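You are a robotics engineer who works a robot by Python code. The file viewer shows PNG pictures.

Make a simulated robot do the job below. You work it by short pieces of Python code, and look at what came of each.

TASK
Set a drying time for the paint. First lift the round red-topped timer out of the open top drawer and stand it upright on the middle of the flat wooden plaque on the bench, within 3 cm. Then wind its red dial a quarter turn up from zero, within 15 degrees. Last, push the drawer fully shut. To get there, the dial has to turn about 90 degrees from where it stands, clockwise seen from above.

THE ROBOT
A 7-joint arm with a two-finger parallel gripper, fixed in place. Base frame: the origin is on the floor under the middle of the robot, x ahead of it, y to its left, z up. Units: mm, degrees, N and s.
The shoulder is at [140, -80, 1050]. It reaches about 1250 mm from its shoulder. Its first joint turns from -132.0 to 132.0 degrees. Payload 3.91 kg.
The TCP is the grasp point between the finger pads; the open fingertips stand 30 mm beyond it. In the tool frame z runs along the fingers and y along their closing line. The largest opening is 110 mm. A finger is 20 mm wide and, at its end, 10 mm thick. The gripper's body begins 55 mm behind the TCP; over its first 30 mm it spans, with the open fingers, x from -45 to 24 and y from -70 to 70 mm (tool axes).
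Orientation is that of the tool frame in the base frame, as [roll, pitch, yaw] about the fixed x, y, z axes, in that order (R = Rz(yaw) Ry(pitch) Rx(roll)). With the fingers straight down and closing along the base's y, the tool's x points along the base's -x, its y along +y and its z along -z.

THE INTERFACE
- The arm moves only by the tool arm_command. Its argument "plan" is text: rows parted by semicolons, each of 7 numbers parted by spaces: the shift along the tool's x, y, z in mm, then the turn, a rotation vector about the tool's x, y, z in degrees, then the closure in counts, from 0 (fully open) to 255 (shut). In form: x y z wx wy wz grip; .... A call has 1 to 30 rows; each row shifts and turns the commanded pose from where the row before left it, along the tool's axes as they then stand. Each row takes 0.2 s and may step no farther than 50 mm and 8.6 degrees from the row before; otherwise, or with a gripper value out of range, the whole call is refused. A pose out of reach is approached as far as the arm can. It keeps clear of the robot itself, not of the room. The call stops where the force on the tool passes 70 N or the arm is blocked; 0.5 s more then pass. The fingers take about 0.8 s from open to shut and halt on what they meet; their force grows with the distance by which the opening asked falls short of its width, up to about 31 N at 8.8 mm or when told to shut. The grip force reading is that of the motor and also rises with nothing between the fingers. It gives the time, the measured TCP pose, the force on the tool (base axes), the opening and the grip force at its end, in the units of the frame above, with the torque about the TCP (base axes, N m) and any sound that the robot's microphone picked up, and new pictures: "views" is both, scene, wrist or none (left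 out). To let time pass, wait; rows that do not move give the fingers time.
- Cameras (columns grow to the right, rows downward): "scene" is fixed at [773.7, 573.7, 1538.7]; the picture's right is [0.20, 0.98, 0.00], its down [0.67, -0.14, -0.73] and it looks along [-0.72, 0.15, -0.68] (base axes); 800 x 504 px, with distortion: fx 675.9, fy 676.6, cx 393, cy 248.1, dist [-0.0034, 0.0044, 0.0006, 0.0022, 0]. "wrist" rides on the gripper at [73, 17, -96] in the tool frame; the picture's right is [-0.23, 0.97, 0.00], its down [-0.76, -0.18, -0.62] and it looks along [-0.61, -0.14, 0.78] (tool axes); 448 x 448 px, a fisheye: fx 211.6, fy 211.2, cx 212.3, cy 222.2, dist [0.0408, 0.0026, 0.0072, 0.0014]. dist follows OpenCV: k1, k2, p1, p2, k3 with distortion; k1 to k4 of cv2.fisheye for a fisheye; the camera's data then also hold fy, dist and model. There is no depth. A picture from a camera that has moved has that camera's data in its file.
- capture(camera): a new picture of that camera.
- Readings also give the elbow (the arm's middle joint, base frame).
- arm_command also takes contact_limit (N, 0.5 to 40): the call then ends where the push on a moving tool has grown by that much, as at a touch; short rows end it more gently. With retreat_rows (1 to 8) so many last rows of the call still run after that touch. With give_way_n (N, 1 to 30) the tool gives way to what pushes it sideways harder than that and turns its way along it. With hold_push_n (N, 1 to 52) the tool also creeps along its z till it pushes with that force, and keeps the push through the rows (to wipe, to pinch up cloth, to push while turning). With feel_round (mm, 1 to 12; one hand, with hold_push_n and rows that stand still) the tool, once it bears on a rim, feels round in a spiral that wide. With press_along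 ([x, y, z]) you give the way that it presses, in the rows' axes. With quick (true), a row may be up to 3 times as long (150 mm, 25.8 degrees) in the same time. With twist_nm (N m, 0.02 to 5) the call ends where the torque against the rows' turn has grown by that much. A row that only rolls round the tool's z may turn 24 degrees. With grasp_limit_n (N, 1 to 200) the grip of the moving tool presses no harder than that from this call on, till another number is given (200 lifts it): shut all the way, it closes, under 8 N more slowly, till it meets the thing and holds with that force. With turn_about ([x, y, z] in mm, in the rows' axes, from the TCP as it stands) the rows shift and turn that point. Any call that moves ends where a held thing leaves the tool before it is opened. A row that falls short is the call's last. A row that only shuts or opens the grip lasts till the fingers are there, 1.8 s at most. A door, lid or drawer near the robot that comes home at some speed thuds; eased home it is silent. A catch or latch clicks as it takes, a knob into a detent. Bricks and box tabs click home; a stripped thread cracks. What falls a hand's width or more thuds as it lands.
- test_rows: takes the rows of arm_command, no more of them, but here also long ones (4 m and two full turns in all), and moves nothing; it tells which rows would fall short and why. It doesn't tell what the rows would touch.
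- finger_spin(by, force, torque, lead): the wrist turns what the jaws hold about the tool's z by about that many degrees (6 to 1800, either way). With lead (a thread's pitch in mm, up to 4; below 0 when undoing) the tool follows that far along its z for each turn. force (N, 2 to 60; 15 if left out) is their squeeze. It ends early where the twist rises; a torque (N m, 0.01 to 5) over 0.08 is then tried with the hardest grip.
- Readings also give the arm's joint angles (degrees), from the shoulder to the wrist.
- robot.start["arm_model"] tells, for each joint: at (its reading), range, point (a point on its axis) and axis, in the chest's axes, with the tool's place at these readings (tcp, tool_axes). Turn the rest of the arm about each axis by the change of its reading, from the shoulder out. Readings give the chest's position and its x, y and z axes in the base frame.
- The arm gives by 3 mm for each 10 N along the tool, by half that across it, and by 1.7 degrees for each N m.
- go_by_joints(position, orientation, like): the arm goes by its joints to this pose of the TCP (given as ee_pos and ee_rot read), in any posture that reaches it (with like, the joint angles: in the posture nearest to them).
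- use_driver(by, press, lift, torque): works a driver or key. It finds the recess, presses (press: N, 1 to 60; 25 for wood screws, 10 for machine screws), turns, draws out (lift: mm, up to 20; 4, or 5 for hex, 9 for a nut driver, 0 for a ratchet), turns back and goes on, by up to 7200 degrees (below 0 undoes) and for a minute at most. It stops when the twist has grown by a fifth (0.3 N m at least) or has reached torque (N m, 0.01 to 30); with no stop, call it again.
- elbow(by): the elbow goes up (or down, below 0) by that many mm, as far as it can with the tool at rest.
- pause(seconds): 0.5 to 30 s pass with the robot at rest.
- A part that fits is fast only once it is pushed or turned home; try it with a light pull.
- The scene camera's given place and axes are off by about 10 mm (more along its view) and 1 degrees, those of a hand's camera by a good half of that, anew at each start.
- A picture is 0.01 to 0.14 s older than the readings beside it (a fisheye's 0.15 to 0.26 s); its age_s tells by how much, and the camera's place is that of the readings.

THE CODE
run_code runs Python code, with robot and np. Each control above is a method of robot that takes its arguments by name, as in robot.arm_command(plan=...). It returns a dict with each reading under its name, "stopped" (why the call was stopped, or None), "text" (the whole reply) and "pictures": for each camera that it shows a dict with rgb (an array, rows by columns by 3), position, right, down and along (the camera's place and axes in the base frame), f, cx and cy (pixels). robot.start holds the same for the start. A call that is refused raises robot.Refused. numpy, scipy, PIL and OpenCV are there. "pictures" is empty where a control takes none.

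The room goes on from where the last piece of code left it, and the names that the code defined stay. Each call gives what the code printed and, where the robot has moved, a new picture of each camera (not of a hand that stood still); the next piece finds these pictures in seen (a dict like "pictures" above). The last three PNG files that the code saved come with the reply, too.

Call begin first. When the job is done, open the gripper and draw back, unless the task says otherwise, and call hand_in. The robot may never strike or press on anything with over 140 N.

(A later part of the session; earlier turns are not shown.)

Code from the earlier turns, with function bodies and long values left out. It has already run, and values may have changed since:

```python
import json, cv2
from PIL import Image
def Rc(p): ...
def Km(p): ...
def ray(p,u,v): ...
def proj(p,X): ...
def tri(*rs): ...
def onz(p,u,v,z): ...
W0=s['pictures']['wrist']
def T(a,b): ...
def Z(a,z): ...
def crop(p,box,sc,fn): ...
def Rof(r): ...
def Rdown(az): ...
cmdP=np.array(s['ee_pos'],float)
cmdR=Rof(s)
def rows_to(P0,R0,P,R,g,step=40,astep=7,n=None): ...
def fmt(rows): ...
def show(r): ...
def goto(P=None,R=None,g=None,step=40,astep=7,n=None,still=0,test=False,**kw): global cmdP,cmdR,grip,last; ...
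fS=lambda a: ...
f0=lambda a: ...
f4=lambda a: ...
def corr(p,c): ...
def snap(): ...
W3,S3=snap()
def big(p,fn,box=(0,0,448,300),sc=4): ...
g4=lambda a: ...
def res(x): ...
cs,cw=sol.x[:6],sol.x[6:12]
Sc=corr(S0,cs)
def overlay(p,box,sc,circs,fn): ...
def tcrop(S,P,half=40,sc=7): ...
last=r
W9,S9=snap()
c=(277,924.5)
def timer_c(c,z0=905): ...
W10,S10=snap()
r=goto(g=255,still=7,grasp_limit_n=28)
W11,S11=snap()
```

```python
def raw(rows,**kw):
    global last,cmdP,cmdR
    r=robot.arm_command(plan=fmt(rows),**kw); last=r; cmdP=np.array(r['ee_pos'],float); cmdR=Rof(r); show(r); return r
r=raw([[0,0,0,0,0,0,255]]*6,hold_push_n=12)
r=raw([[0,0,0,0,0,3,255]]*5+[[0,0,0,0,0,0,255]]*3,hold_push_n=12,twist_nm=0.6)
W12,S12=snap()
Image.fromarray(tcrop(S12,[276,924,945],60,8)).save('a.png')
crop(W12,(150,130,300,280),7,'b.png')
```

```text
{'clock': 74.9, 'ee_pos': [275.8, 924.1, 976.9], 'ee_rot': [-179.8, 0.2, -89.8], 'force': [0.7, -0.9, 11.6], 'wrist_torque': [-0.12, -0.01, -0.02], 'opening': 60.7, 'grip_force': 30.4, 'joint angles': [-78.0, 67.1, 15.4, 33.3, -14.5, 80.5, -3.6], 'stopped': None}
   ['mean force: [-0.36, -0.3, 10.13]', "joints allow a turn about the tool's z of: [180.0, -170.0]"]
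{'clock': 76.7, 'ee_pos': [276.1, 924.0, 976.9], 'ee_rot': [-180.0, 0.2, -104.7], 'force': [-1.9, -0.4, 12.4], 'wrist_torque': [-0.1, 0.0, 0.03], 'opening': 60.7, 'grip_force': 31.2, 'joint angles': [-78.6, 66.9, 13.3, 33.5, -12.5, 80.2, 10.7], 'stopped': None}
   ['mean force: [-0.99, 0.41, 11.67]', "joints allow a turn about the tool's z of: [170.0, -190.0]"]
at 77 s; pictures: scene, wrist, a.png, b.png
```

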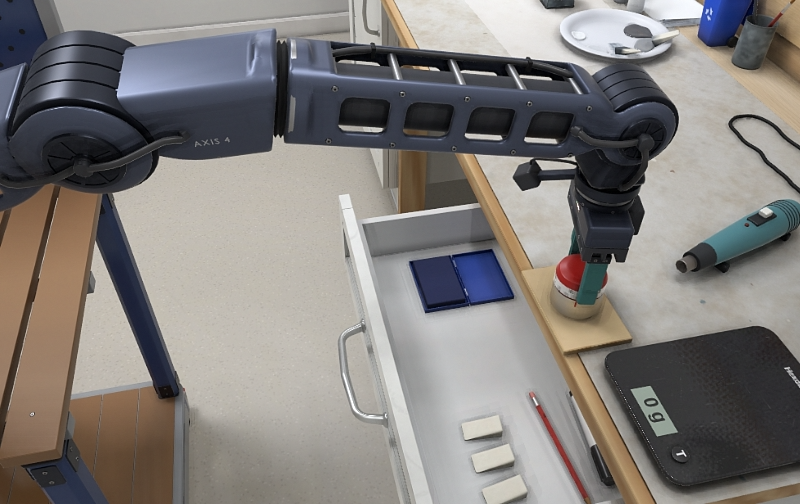

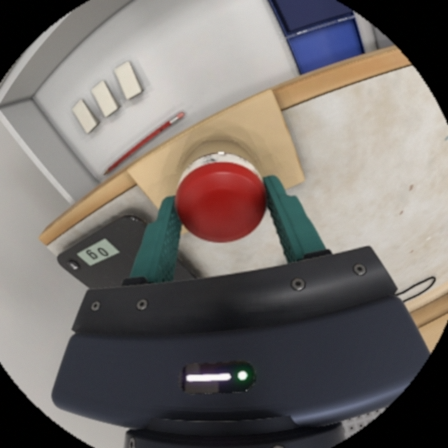

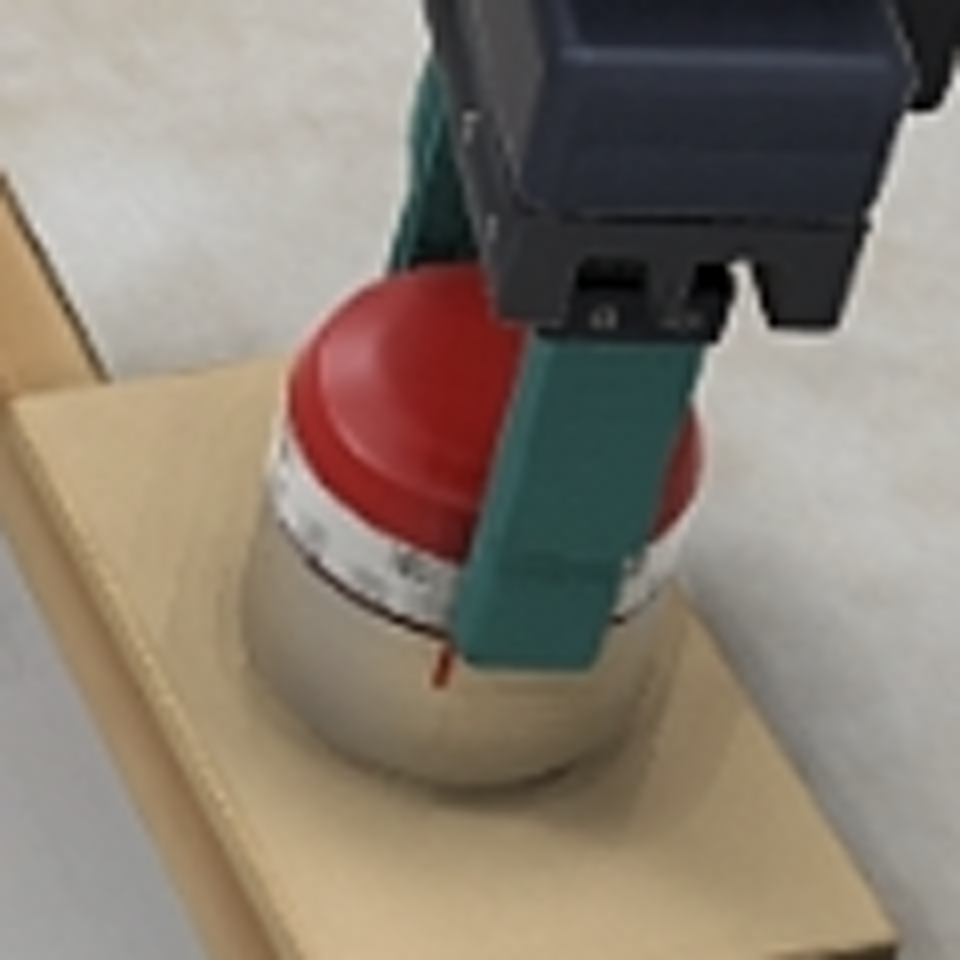

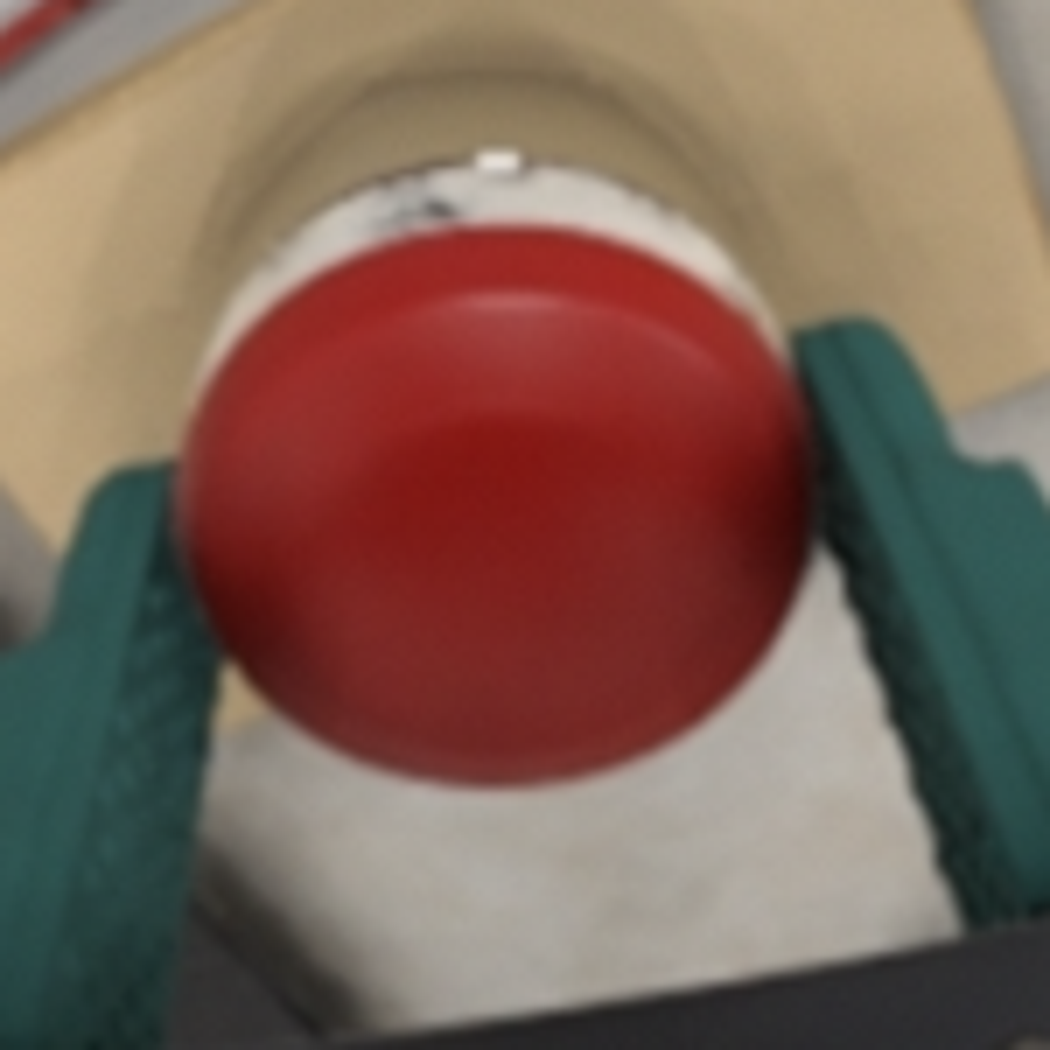

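```python
r=raw([[0,0,0,0,0,4,255]]*19+[[0,0,0,0,0,0,255]]*3,hold_push_n=12,twist_nm=0.6)
W13,S13=snap()
Image.fromarray(tcrop(S13,[276,924,945],60,8)).save('a.png')
crop(W13,(150,130,300,280),7,'b.png')
```

```text
{'clock': 81.3, 'ee_pos': [276.5, 923.5, 978.1], 'ee_rot': [-180.0, 0.1, 179.3], 'force': [1.8, 0.0, 12.4], 'wrist_torque': [-0.17, -0.16, 0.01], 'opening': 60.7, 'grip_force': 30.8, 'joint angles': [-81.6, 66.6, 2.5, 33.3, -2.4, 80.2, 83.7], 'stopped': None}
   ['mean force: [1.71, -0.43, 12.22]', "joints allow a turn about the tool's z of: [90.0, -270.0]"]
at 81 s; pictures: scene, wrist, a.png, b.png
```

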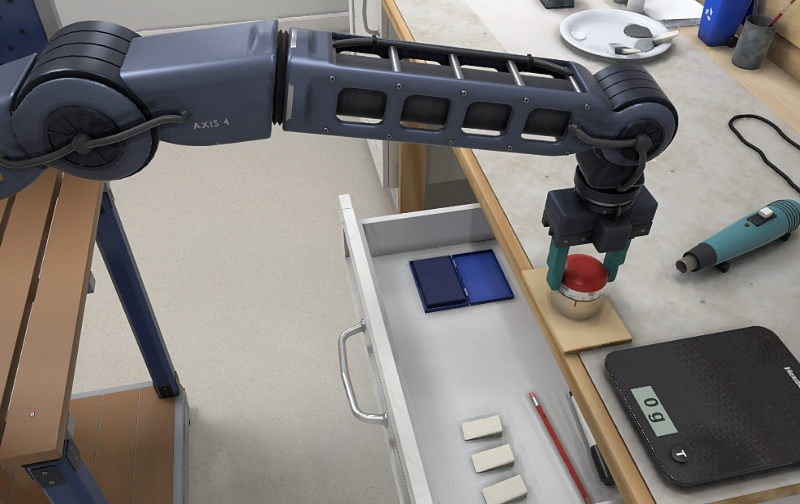

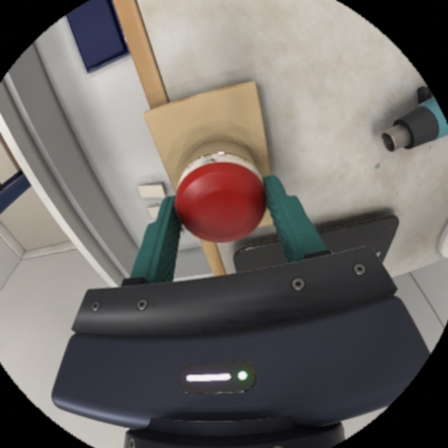

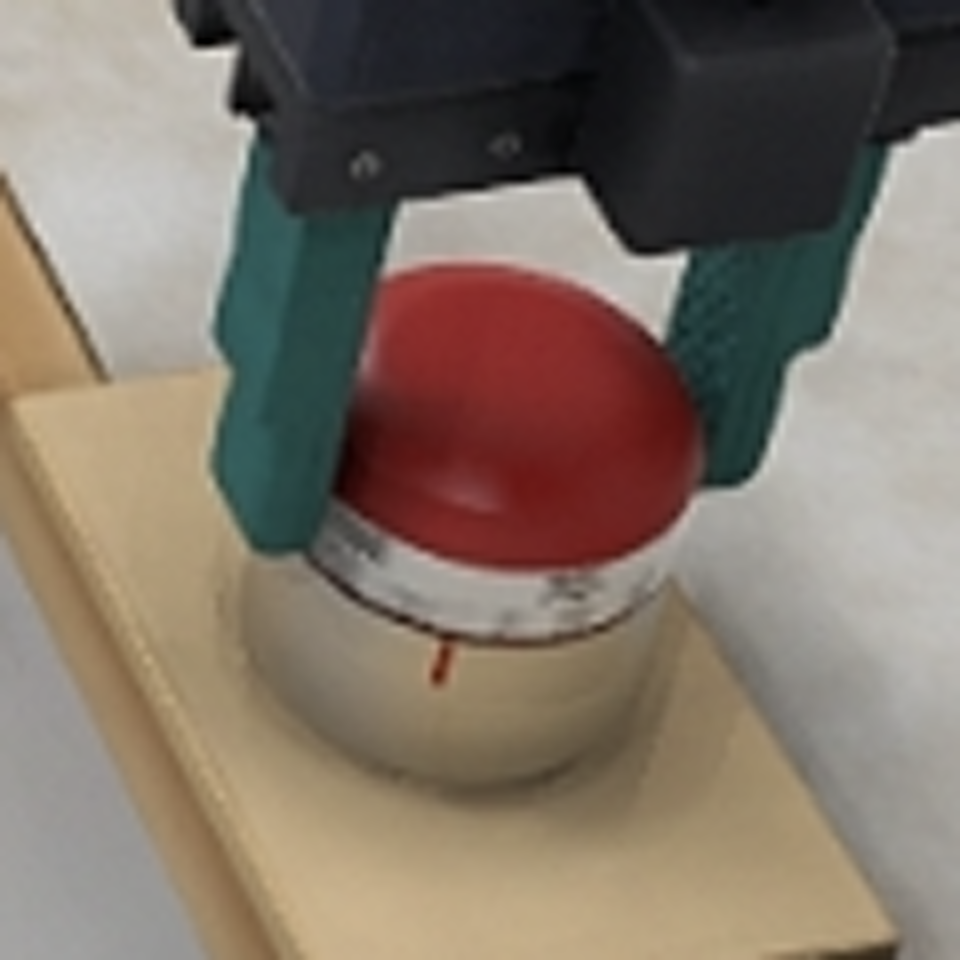

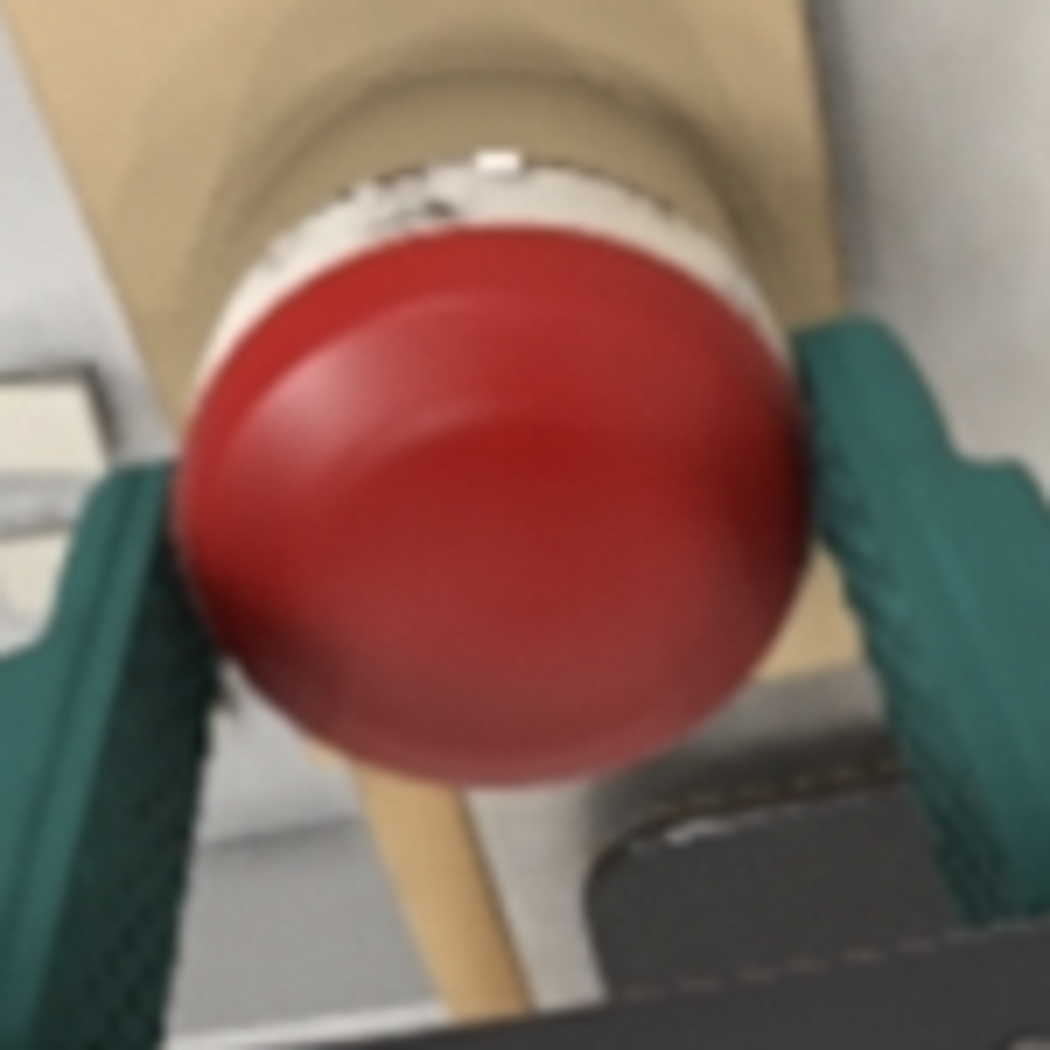

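```python
r=raw([[0,0,-1.1,0,0,0,255]]*3+[[0,0,0,0,0,0,255]]*3)
r=raw([[0,0,0,0,0,0,80]]*4)
r=raw([[0,0,0,0,0,0,0]]*2); grip=0
goto(cmdP+[0,0,80],step=15,still=2)
W14,S14=snap()
Image.fromarray(tcrop(S14,[276,924,945],60,8)).save('a.png')
```

```text
{'clock': 82.6, 'ee_pos': [276.4, 923.5, 978.2], 'ee_rot': [-180.0, 0.1, 179.3], 'force': [0.4, -0.1, 5.6], 'wrist_torque': [-0.1, -0.03, -0.01], 'opening': 60.7, 'grip_force': 30.8, 'joint angles': [-81.6, 66.5, 2.5, 33.3, -2.4, 80.2, 83.6], 'stopped': None}
   ['mean force: [-0.26, 0.32, 6.11]', "joints allow a turn about the tool's z of: [90.0, -270.0]"]
{'clock': 84.4, 'ee_pos': [276.4, 923.6, 978.0], 'ee_rot': [-179.9, 0.1, 179.3], 'force': [0.8, 1.1, 0.0], 'wrist_torque': [0.03, -0.01, 0.01], 'opening': 75.7, 'grip_force': 0.0, 'joint angles': [-81.6, 66.6, 2.5, 33.3, -2.4, 80.2, 83.7], 'stopped': None}
   ['mean force: [0.19, 0.06, 0.46]', "joints allow a turn about the tool's z of: [90.0, -270.0]"]
{'clock': 85.4, 'ee_pos': [276.4, 923.7, 977.7], 'ee_rot': [-179.9, 0.1, 179.3], 'force': [-0.4, -1.0, -0.4], 'wrist_torque': [0.02, 0.01, 0.01], 'opening': 109.8, 'grip_force': 0.0, 'joint angles': [-81.6, 66.6, 2.5, 33.3, -2.4, 80.2, 83.7], 'stopped': None}
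   ['mean force: [-0.18, -0.02, -0.03]', "joints allow a turn about the tool's z of: [90.0, -270.0]"]
{'clock': 87.1, 'ee_pos': [276.7, 923.9, 1054.7], 'ee_rot': [-179.9, 0.1, 179.3], 'force': [-0.2, 0.3, 0.2], 'wrist_torque': [0.01, 0.01, 0.05], 'opening': 109.8, 'grip_force': 0.1, 'joint angles': [-81.8, 66.2, 2.4, 25.1, -2.3, 88.7, 83.5], 'stopped': None}
   ['mean force: [-0.16, -0.25, 0.38]', "joints allow a turn about the tool's z of: [90.0, -260.0]"]
at 87 s; pictures: scene, wrist, a.png
```

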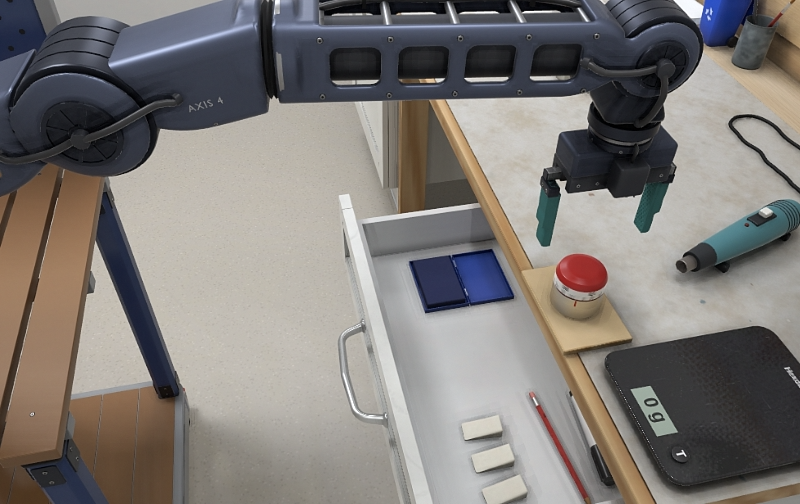

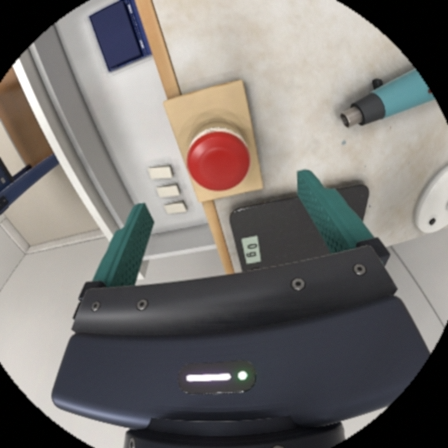

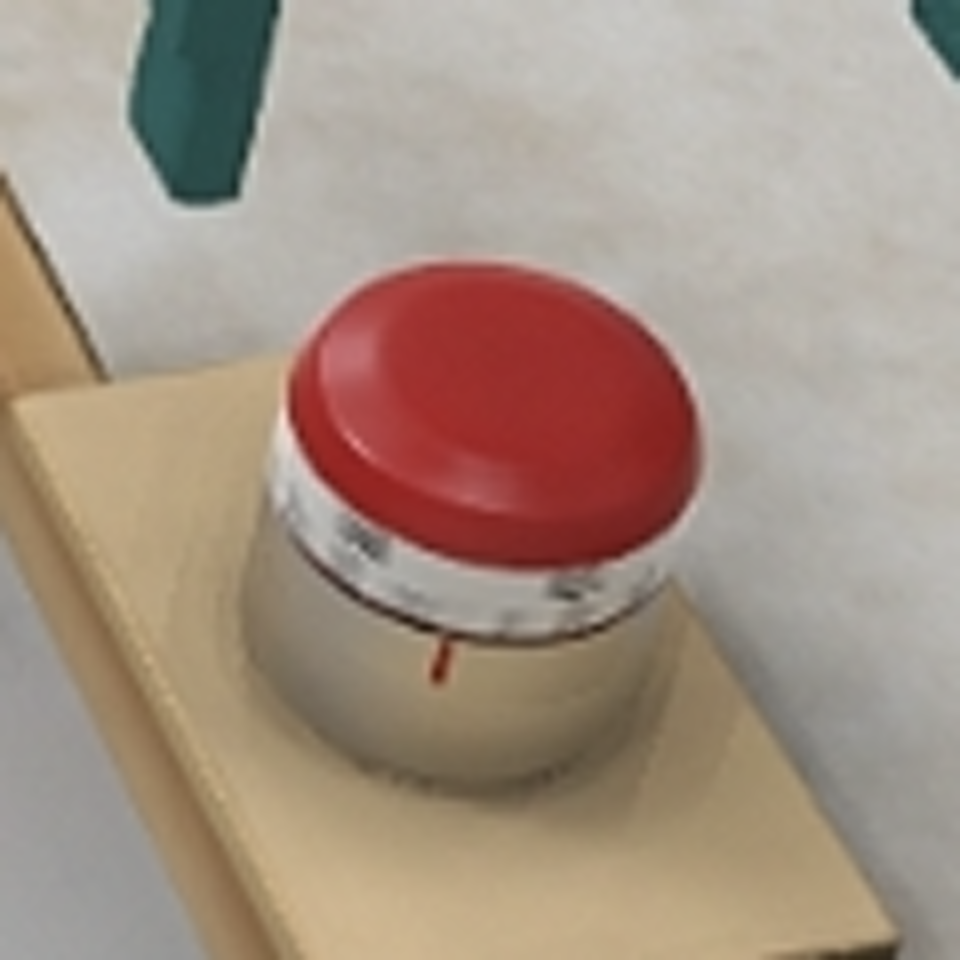

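```python
W0c=corr(W0,cw)
print('cart corner',tri(ray(Sc,*fS((118,908))),ray(W0c,(396-1)/3,(400-1)/3)))
def Rtilt(t):
    # fingers pointing +y, t deg below horizontal; camera underneath
    t=np.radians(t); z=np.array([0,np.cos(t),-np.sin(t)]); x=np.array([0,-np.sin(t),-np.cos(t)]); return np.array([x,np.cross(z,x),z]).T
print(np.allclose(Rtilt(90),Rdown(-90)))
goto([250,620,1055],Rdown(-90),astep=8)
goto([245,590,930],Rtilt(30),g=255,test=True)
```

```text
cart corner (array([308.3, 278.3, 822.1]), [0.1, 0.1])
True
{'clock': 90.1, 'ee_pos': [250.0, 620.7, 1050.8], 'ee_rot': [-179.9, 0.3, -90.1], 'force': [-0.2, 0.8, 0.2], 'wrist_torque': [0.02, 0.01, 0.01], 'opening': 109.8, 'grip_force': 0.1, 'joint angles': [-63.8, 27.8, 22.8, 100.1, -12.9, 54.4, 1.8], 'stopped': None}
   ["joints allow a turn about the tool's z of: [220.0, -210.0]"]
every row is in reach
at 90 s; pictures: scene, wrist
```

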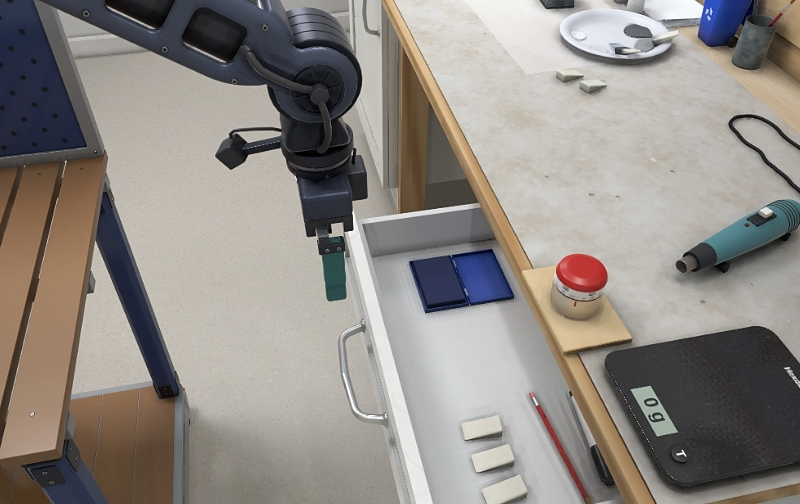

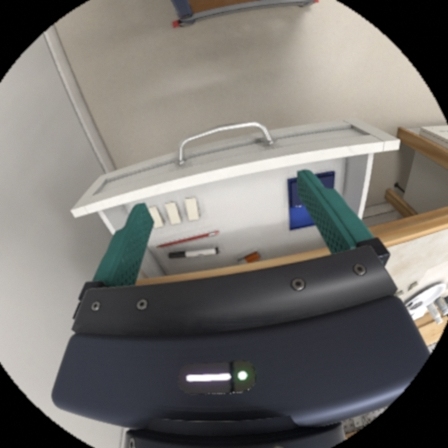

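```python
goto([245,590,930],Rtilt(30),g=255,astep=7)
goto([245,590,845],step=20,still=2)
W15,S15=snap()
big(W15,'a.png',(0,0,448,300),4)
print(last['elbow'])
```

```text
{'clock': 93.3, 'ee_pos': [244.1, 590.5, 925.1], 'ee_rot': [179.8, 60.0, -90.1], 'force': [0.0, 0.1, 0.4], 'wrist_torque': [0.04, 0.0, 0.0], 'opening': 0.3, 'grip_force': 22.0, 'joint angles': [-71.5, 31.0, 7.5, 132.2, -12.7, -42.6, 0.0], 'stopped': None}
   ["joints allow a turn about the tool's z of: [300.0, -220.0]"]
{'clock': 94.8, 'ee_pos': [243.5, 590.6, 839.3], 'ee_rot': [179.8, 60.0, -90.1], 'force': [-0.8, 0.8, 0.1], 'wrist_torque': [0.0, -0.03, 0.0], 'opening': 0.3, 'grip_force': 22.4, 'joint angles': [-72.7, 41.0, 6.0, 130.8, -11.7, -51.1, -2.4], 'stopped': None}
   ['mean force: [-0.17, -0.34, -0.51]', "joints allow a turn about the tool's z of: [300.0, -230.0]"]
[251.5, 291.5, 1428.8]
at 95 s; pictures: scene, wrist, a.png
```

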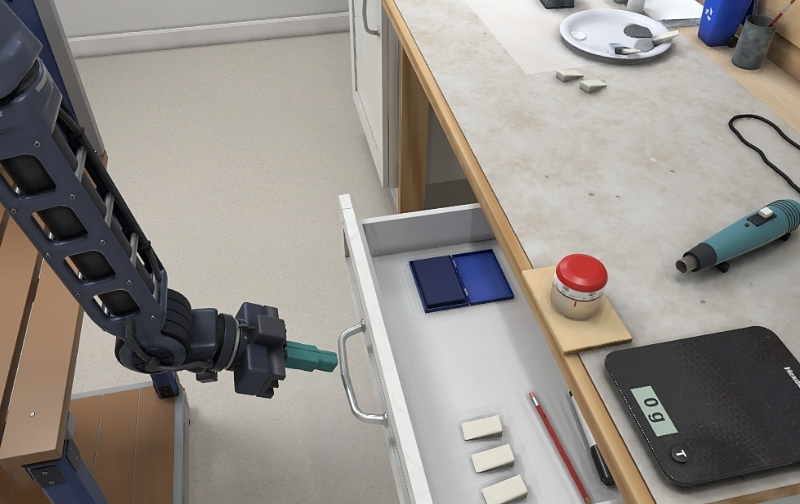

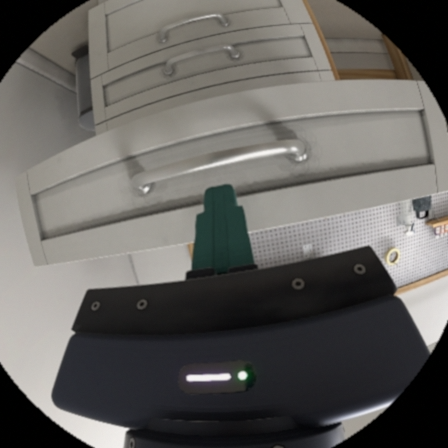

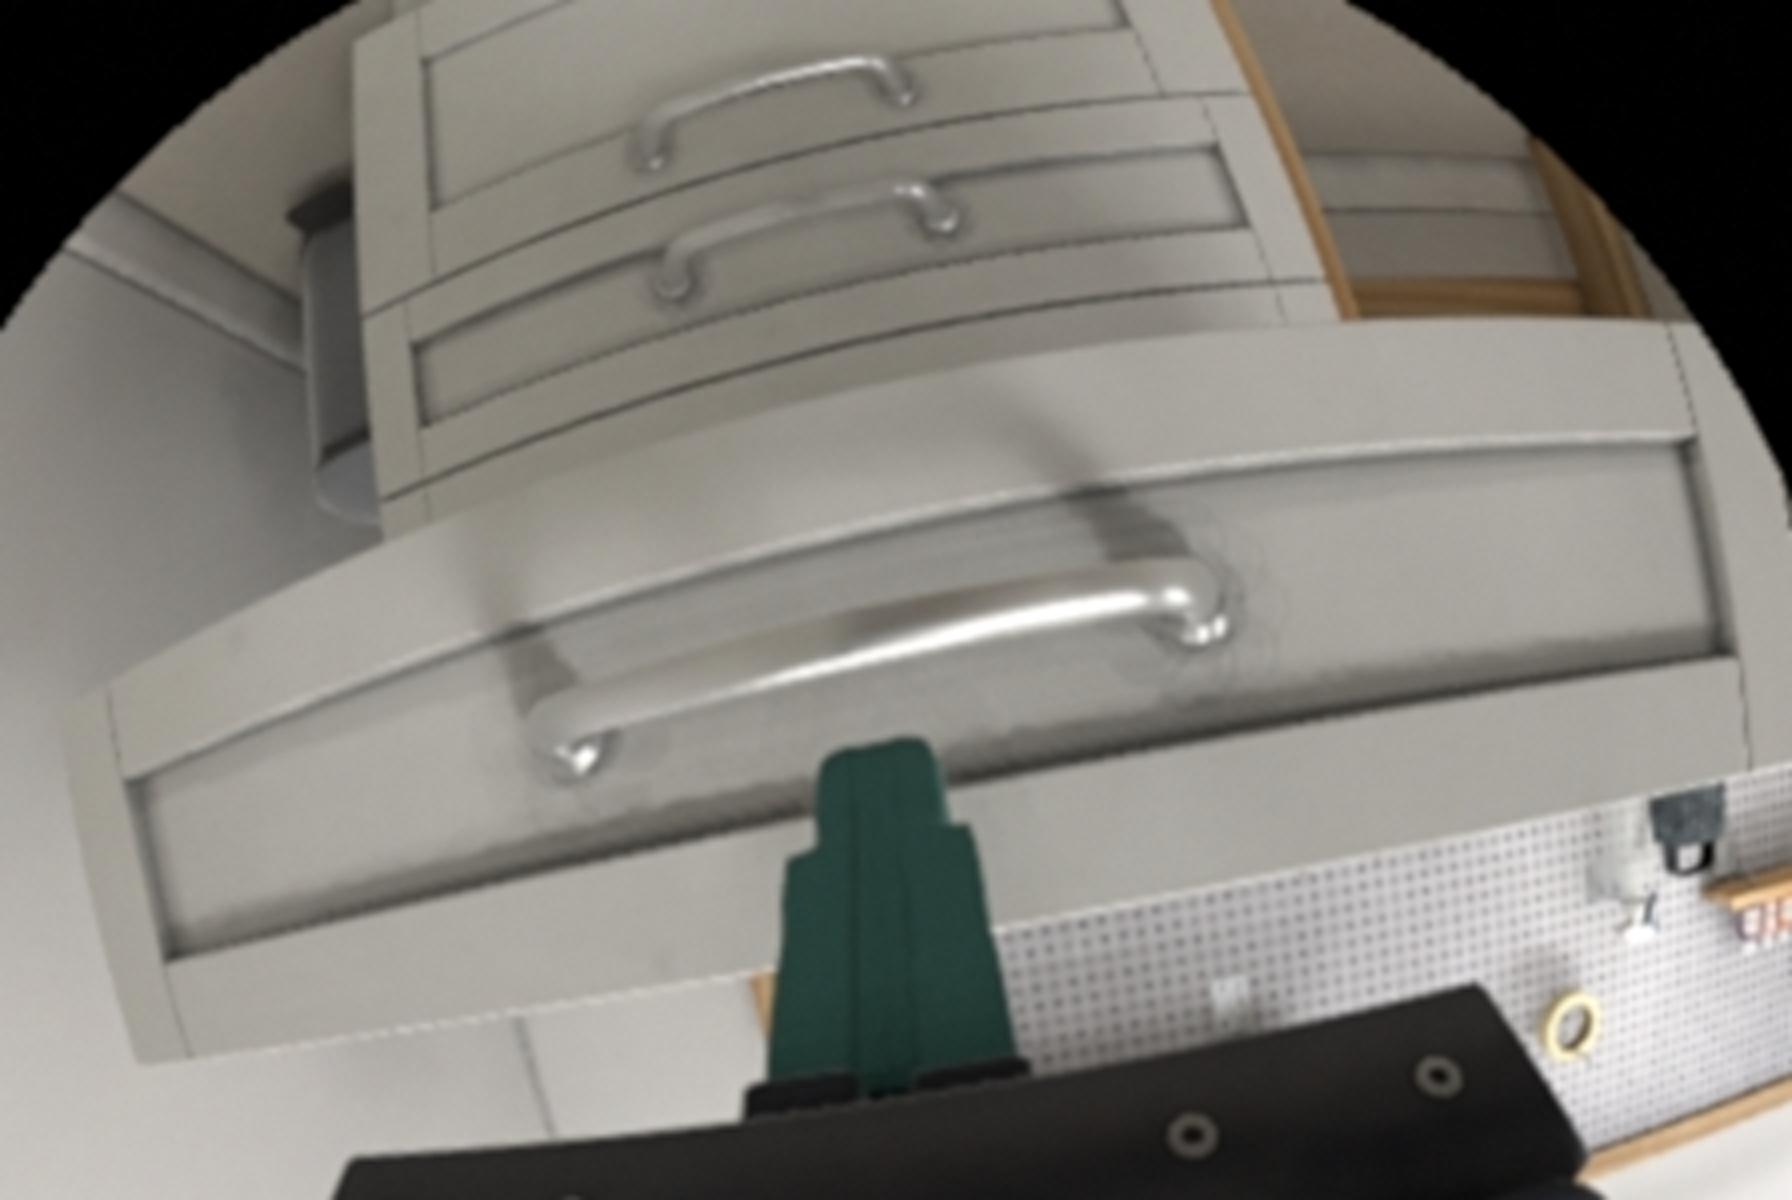

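```python
Wc=corr(W15,cw)
def ony(p,uv,y):
    o,d=ray(p,*uv); return (o+d*(y-o[1])/d[1]).round(1)
for n,a in dict(topR=(1750,767),topL=(137,1062),railR=(1737,657),railL=(166,961),lowrailR=(1697,437),botL=(62,707),railmid=(960,792),topmid=(1005,932)).items(): print(n,ony(Wc,g4(a),671))
for y in (870,885,900,915):
    print(y,[ony(Wc,g4(a),y) for a in [(383,499),(1322,281),(364,317),(1247,93)]])
print('bench edge', onz(corr(W3,cw),*g4((1500,447)),890),onz(corr(W3,cw),*g4((400,672)),890))
```

```text
topR [-15.1 671.  860.7]
topL [539.2 671.  861.1]
railR [-13.8 671.  827.4]
railL [502.2 671.  827. ]
lowrailR [-14.3 671.  760.7]
botL [536.  671.  724.9]
railmid [230.  671.  828.7]
topmid [225.5 671.  864.1]
870 [array([505. , 870. , 604.7]), array([-17.1, 870. , 605.7]), array([506.7, 870. , 478.2]), array([-17. , 870. , 478.2])]
885 [array([515.2, 885. , 596.6]), array([-26.4, 885. , 597.7]), array([517. , 885. , 465.4]), array([-26.3, 885. , 465.4])]
900 [array([525.4, 900. , 588.6]), array([-35.7, 900. , 589.7]), array([527.3, 900. , 452.7]), array([-35.6, 900. , 452.7])]
915 [array([535.7, 915. , 580.5]), array([-45. , 915. , 581.6]), array([537.6, 915. , 439.9]), array([-44.9, 915. , 439.9])]
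bench edge [ 52.9 877.  890. ] [450.4 877.3 890. ]
at 95 s; pictures: none, as the robot has not moved
```

```python
cmdP=np.array(last['ee_pos'],float); cmdR=Rof(last)
goto([245,615,838],Rtilt(10),astep=5,still=1)
goto([245,890,838],test=True,step=20)
r=goto([245,650,838],step=3,contact_limit=4)
W16,S16=snap()
crop(S16,(200,270,440,450),5,'a.png')
```

```text
{'clock': 96.4, 'ee_pos': [245.2, 616.2, 839.8], 'ee_rot': [179.0, 80.0, -91.3], 'force': [1.2, 0.4, 0.4], 'wrist_torque': [0.0, 0.0, 0.01], 'opening': 0.3, 'grip_force': 22.7, 'joint angles': [-71.4, 49.3, 7.3, 128.4, -12.8, -76.4, -4.7], 'stopped': None}
   ["joints allow a turn about the tool's z of: [280.0, -230.0]"]
every row is in reach
{'clock': 99.0, 'ee_pos': [245.5, 638.2, 839.6], 'ee_rot': [178.8, 80.2, -91.4], 'force': [-0.3, -0.4, -0.1], 'wrist_torque': [0.01, -0.08, -0.05], 'opening': 0.3, 'grip_force': 22.7, 'joint angles': [-72.2, 49.8, 7.1, 125.6, -12.3, -74.3, -4.1], 'stopped': "stopped in row 11: the force on the tool changed by as much as was asked; the commanded pose now lies on the row's line, as far along as the tool got"}
   ["joints allow a turn about the tool's z of: [280.0, -230.0]", "stopped in row 11: the force on the tool changed by as much as was asked; the commanded pose now lies on the row's line, as far along as the tool got"]
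at 99 s; pictures: scene, wrist, a.png
```

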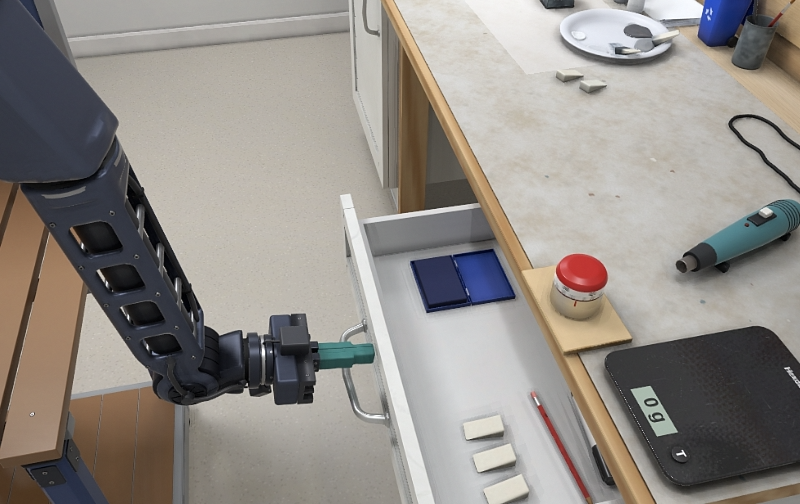

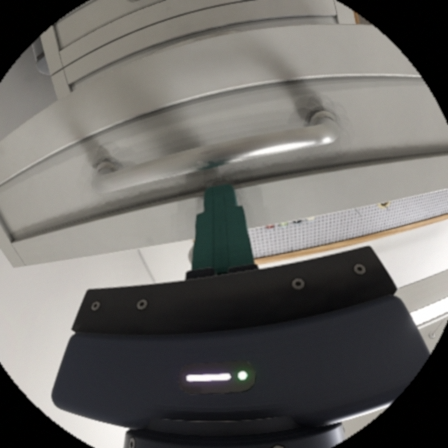

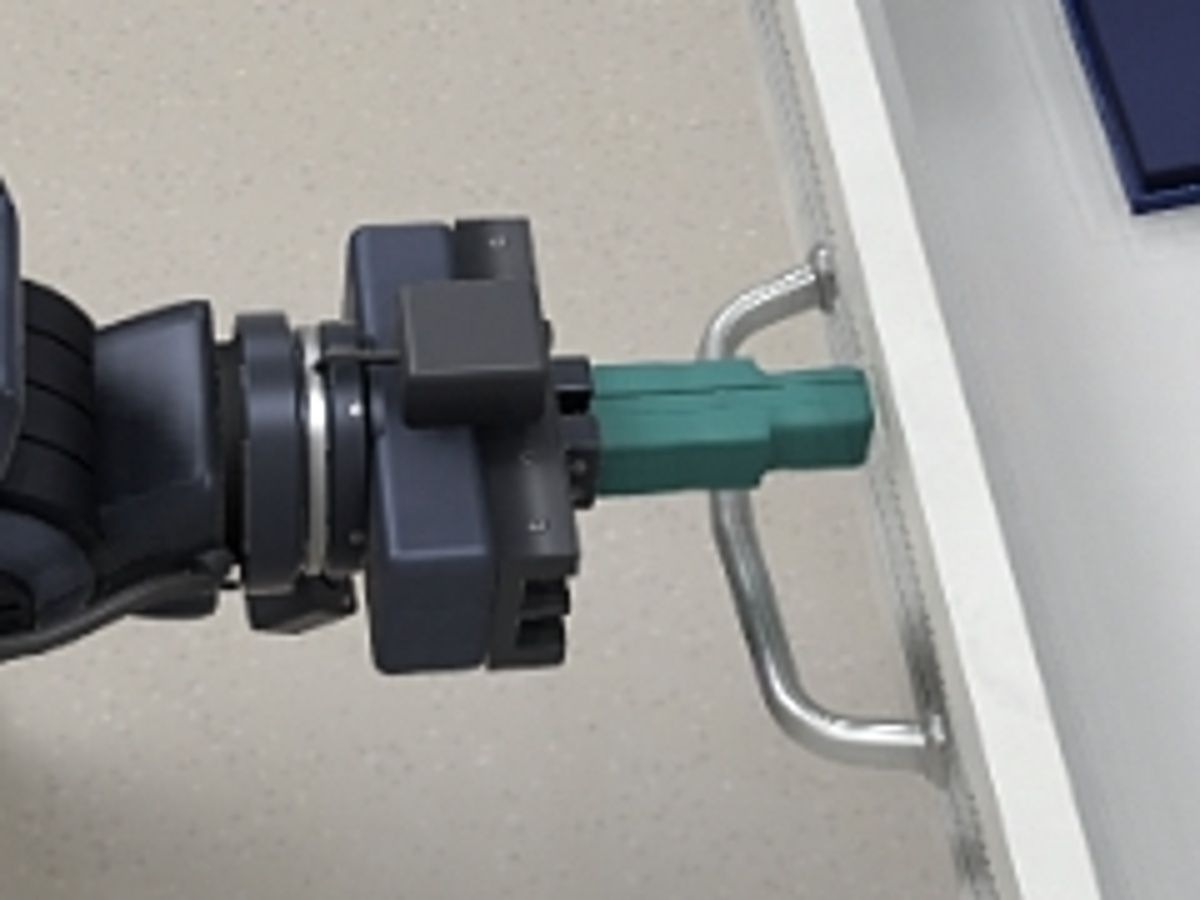

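```python
r=goto([245.5,780,839],step=5,contact_limit=22)
if not r['stopped']: r=goto([245.5,860,839],step=5,contact_limit=22)
W17,S17=snap()
crop(S17,(380,230,660,450),4,'a.png')
```

```text
{'clock': 105.2, 'ee_pos': [246.2, 778.6, 838.9], 'ee_rot': [178.7, 80.3, -91.5], 'force': [0.5, -4.3, 1.6], 'wrist_torque': [0.07, 0.01, -0.02], 'opening': 0.3, 'grip_force': 22.7, 'joint angles': [-74.2, 54.3, 8.4, 107.6, -10.6, -60.9, -3.1], 'stopped': None}
   ["joints allow a turn about the tool's z of: [280.0, -240.0]"]
{'clock': 108.9, 'ee_pos': [245.8, 859.0, 839.6], 'ee_rot': [178.9, 80.1, -91.3], 'force': [-1.2, -4.6, -1.2], 'wrist_torque': [-0.03, -0.01, 0.05], 'opening': 0.3, 'grip_force': 23.0, 'joint angles': [-75.6, 58.1, 8.5, 95.7, -10.4, -52.9, -2.3], 'stopped': None}
   ["joints allow a turn about the tool's z of: [290.0, -260.0]"]
at 109 s; pictures: scene, wrist, a.png
```

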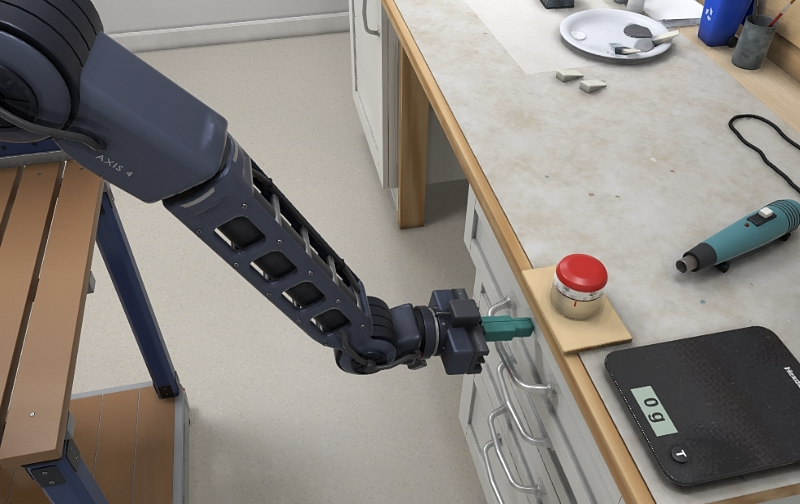

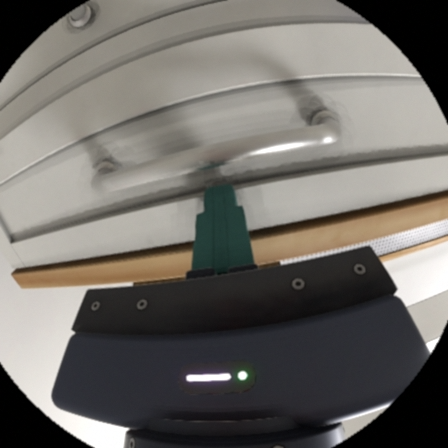

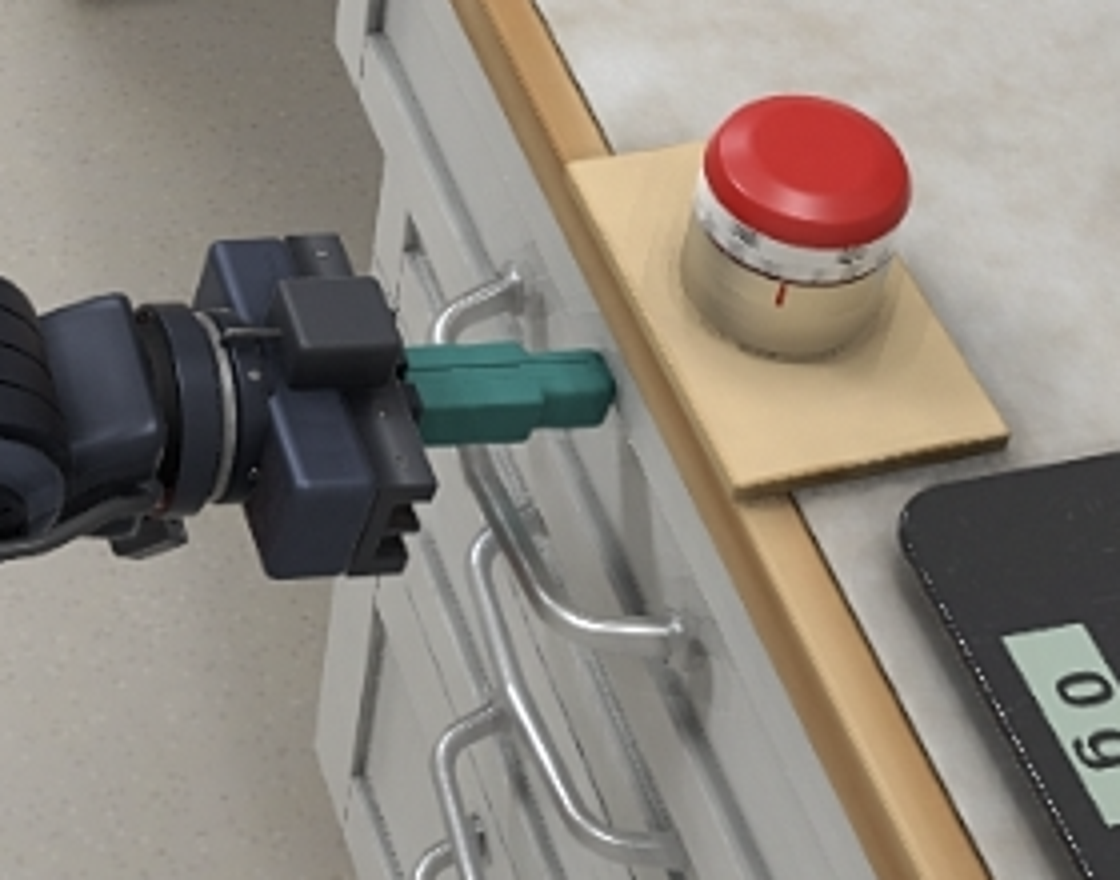

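```python
r=goto([245.5,900,839],step=2,contact_limit=14)
r=robot.pause(seconds=0.5);last=r;show(r)
W18,S18=snap()
crop(S18,(380,180,660,500),4,'a.png')
```

```text
{'clock': 113.2, 'ee_pos': [246.0, 889.1, 837.6], 'ee_rot': [178.9, 80.3, -91.3], 'force': [1.2, 0.1, 1.9], 'wrist_torque': [0.01, -0.03, 0.0], 'opening': 0.3, 'grip_force': 22.7, 'joint angles': [-76.0, 60.0, 8.8, 90.9, -10.3, -50.0, -2.4], 'stopped': "stopped in row 19: the force on the tool changed by as much as was asked; the commanded pose now lies on the row's line, as far along as the tool got"}
   ["joints allow a turn about the tool's z of: [290.0, -270.0]", 'heard: click', "stopped in row 19: the force on the tool changed by as much as was asked; the commanded pose now lies on the row's line, as far along as the tool got"]
{'clock': 113.8, 'ee_pos': [245.9, 889.1, 838.1], 'ee_rot': [178.8, 80.2, -91.5], 'force': [-0.2, -1.0, -0.1], 'wrist_torque': [-0.02, -0.02, -0.01], 'opening': 0.3, 'grip_force': 22.1, 'joint angles': [-76.0, 59.9, 8.8, 90.9, -10.2, -49.9, -2.4], 'stopped': None}
   ['mean force: [-0.11, -0.3, 0.14]']
at 114 s; pictures: scene, wrist, a.png
```

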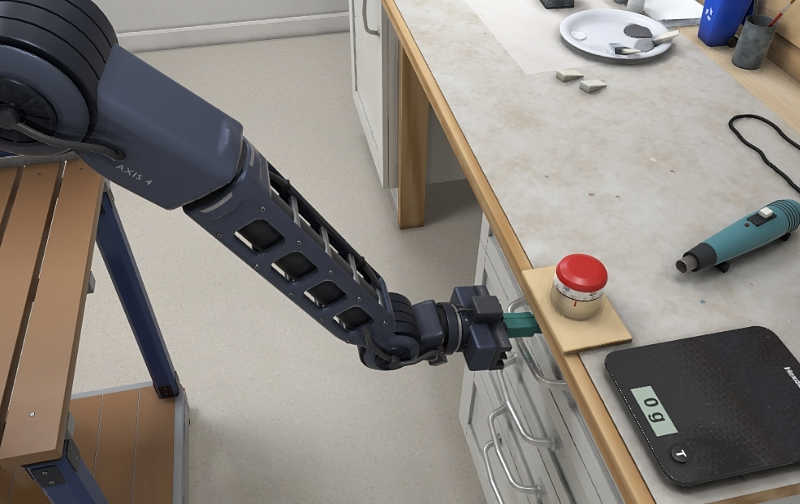

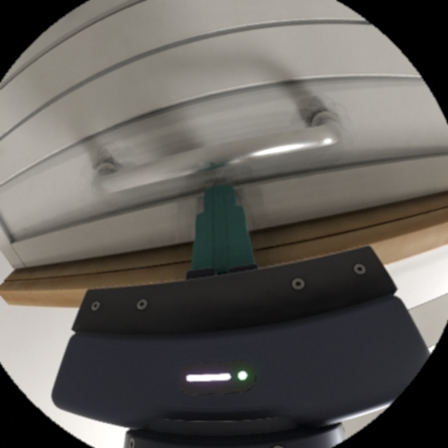

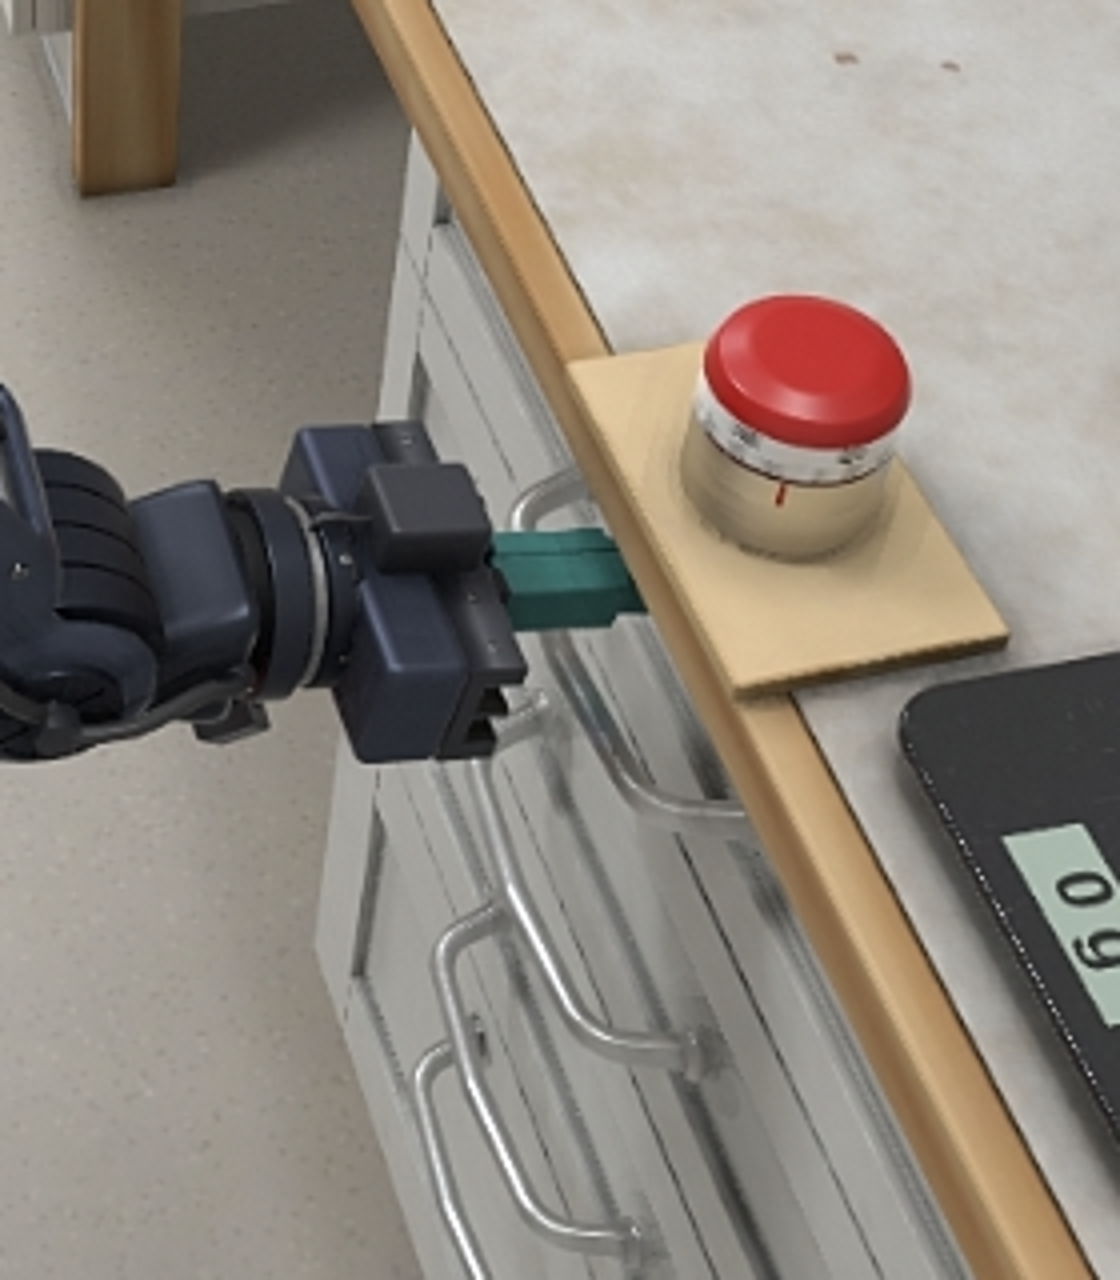

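```python
cmdP=np.array(last['ee_pos'],float); cmdR=Rof(last)
goto([246,740,842],step=25)
goto([246,680,900],Rtilt(30),g=0,step=25,still=2)
W19,S19=snap()
def unwrap(S,c=(275.3,924.2),rad=31.3):
    p=corr(S,cs); az=np.radians(np.arange(-110,40,0.25)); zs=np.arange(962,925,-0.137)
    A,Zz=np.meshgrid(az,zs); uv=proj(p,np.c_[c[0]+rad*np.cos(A.ravel()),c[1]+rad*np.sin(A.ravel()),Zz.ravel()]).astype(np.float32)
    return cv2.remap(S['rgb'],uv[:,0].reshape(A.shape),uv[:,1].reshape(A.shape),cv2.INTER_CUBIC)
U=np.vstack([unwrap(x) for x in (S11,S14,S19)]).copy()
for a in range(-110,40,10): cv2.line(U,((a+110)*4,0),((a+110)*4,10),(0,255,0),1)
Image.fromarray(U).resize((U.shape[1]*3//2,U.shape[0]*3//2)).save('a.png')
crop(S19,(400,180,680,504),4,'b.png')
big(W19,'c.png',(0,0,448,300),3)
```

```text
{'clock': 115.5, 'ee_pos': [244.9, 740.0, 842.3], 'ee_rot': [178.9, 80.2, -91.2], 'force': [0.1, 0.4, 0.1], 'wrist_torque': [-0.01, -0.02, 0.01], 'opening': 0.3, 'grip_force': 22.8, 'joint angles': [-73.1, 52.4, 8.7, 112.9, -11.1, -64.1, -3.8], 'stopped': None}
   ["joints allow a turn about the tool's z of: [280.0, -240.0]"]
{'clock': 117.0, 'ee_pos': [247.5, 680.6, 901.1], 'ee_rot': [-179.6, 60.0, -89.4], 'force': [-0.9, -0.2, 0.1], 'wrist_torque': [0.04, -0.02, 0.0], 'opening': 109.8, 'grip_force': 0.0, 'joint angles': [-72.5, 38.0, 8.5, 120.6, -10.9, -37.8, -1.6], 'stopped': None}
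   ['mean force: [-0.21, -0.65, -0.23]', "joints allow a turn about the tool's z of: [300.0, -240.0]"]
at 117 s; pictures: scene, wrist, a.png, b.png, c.png
```

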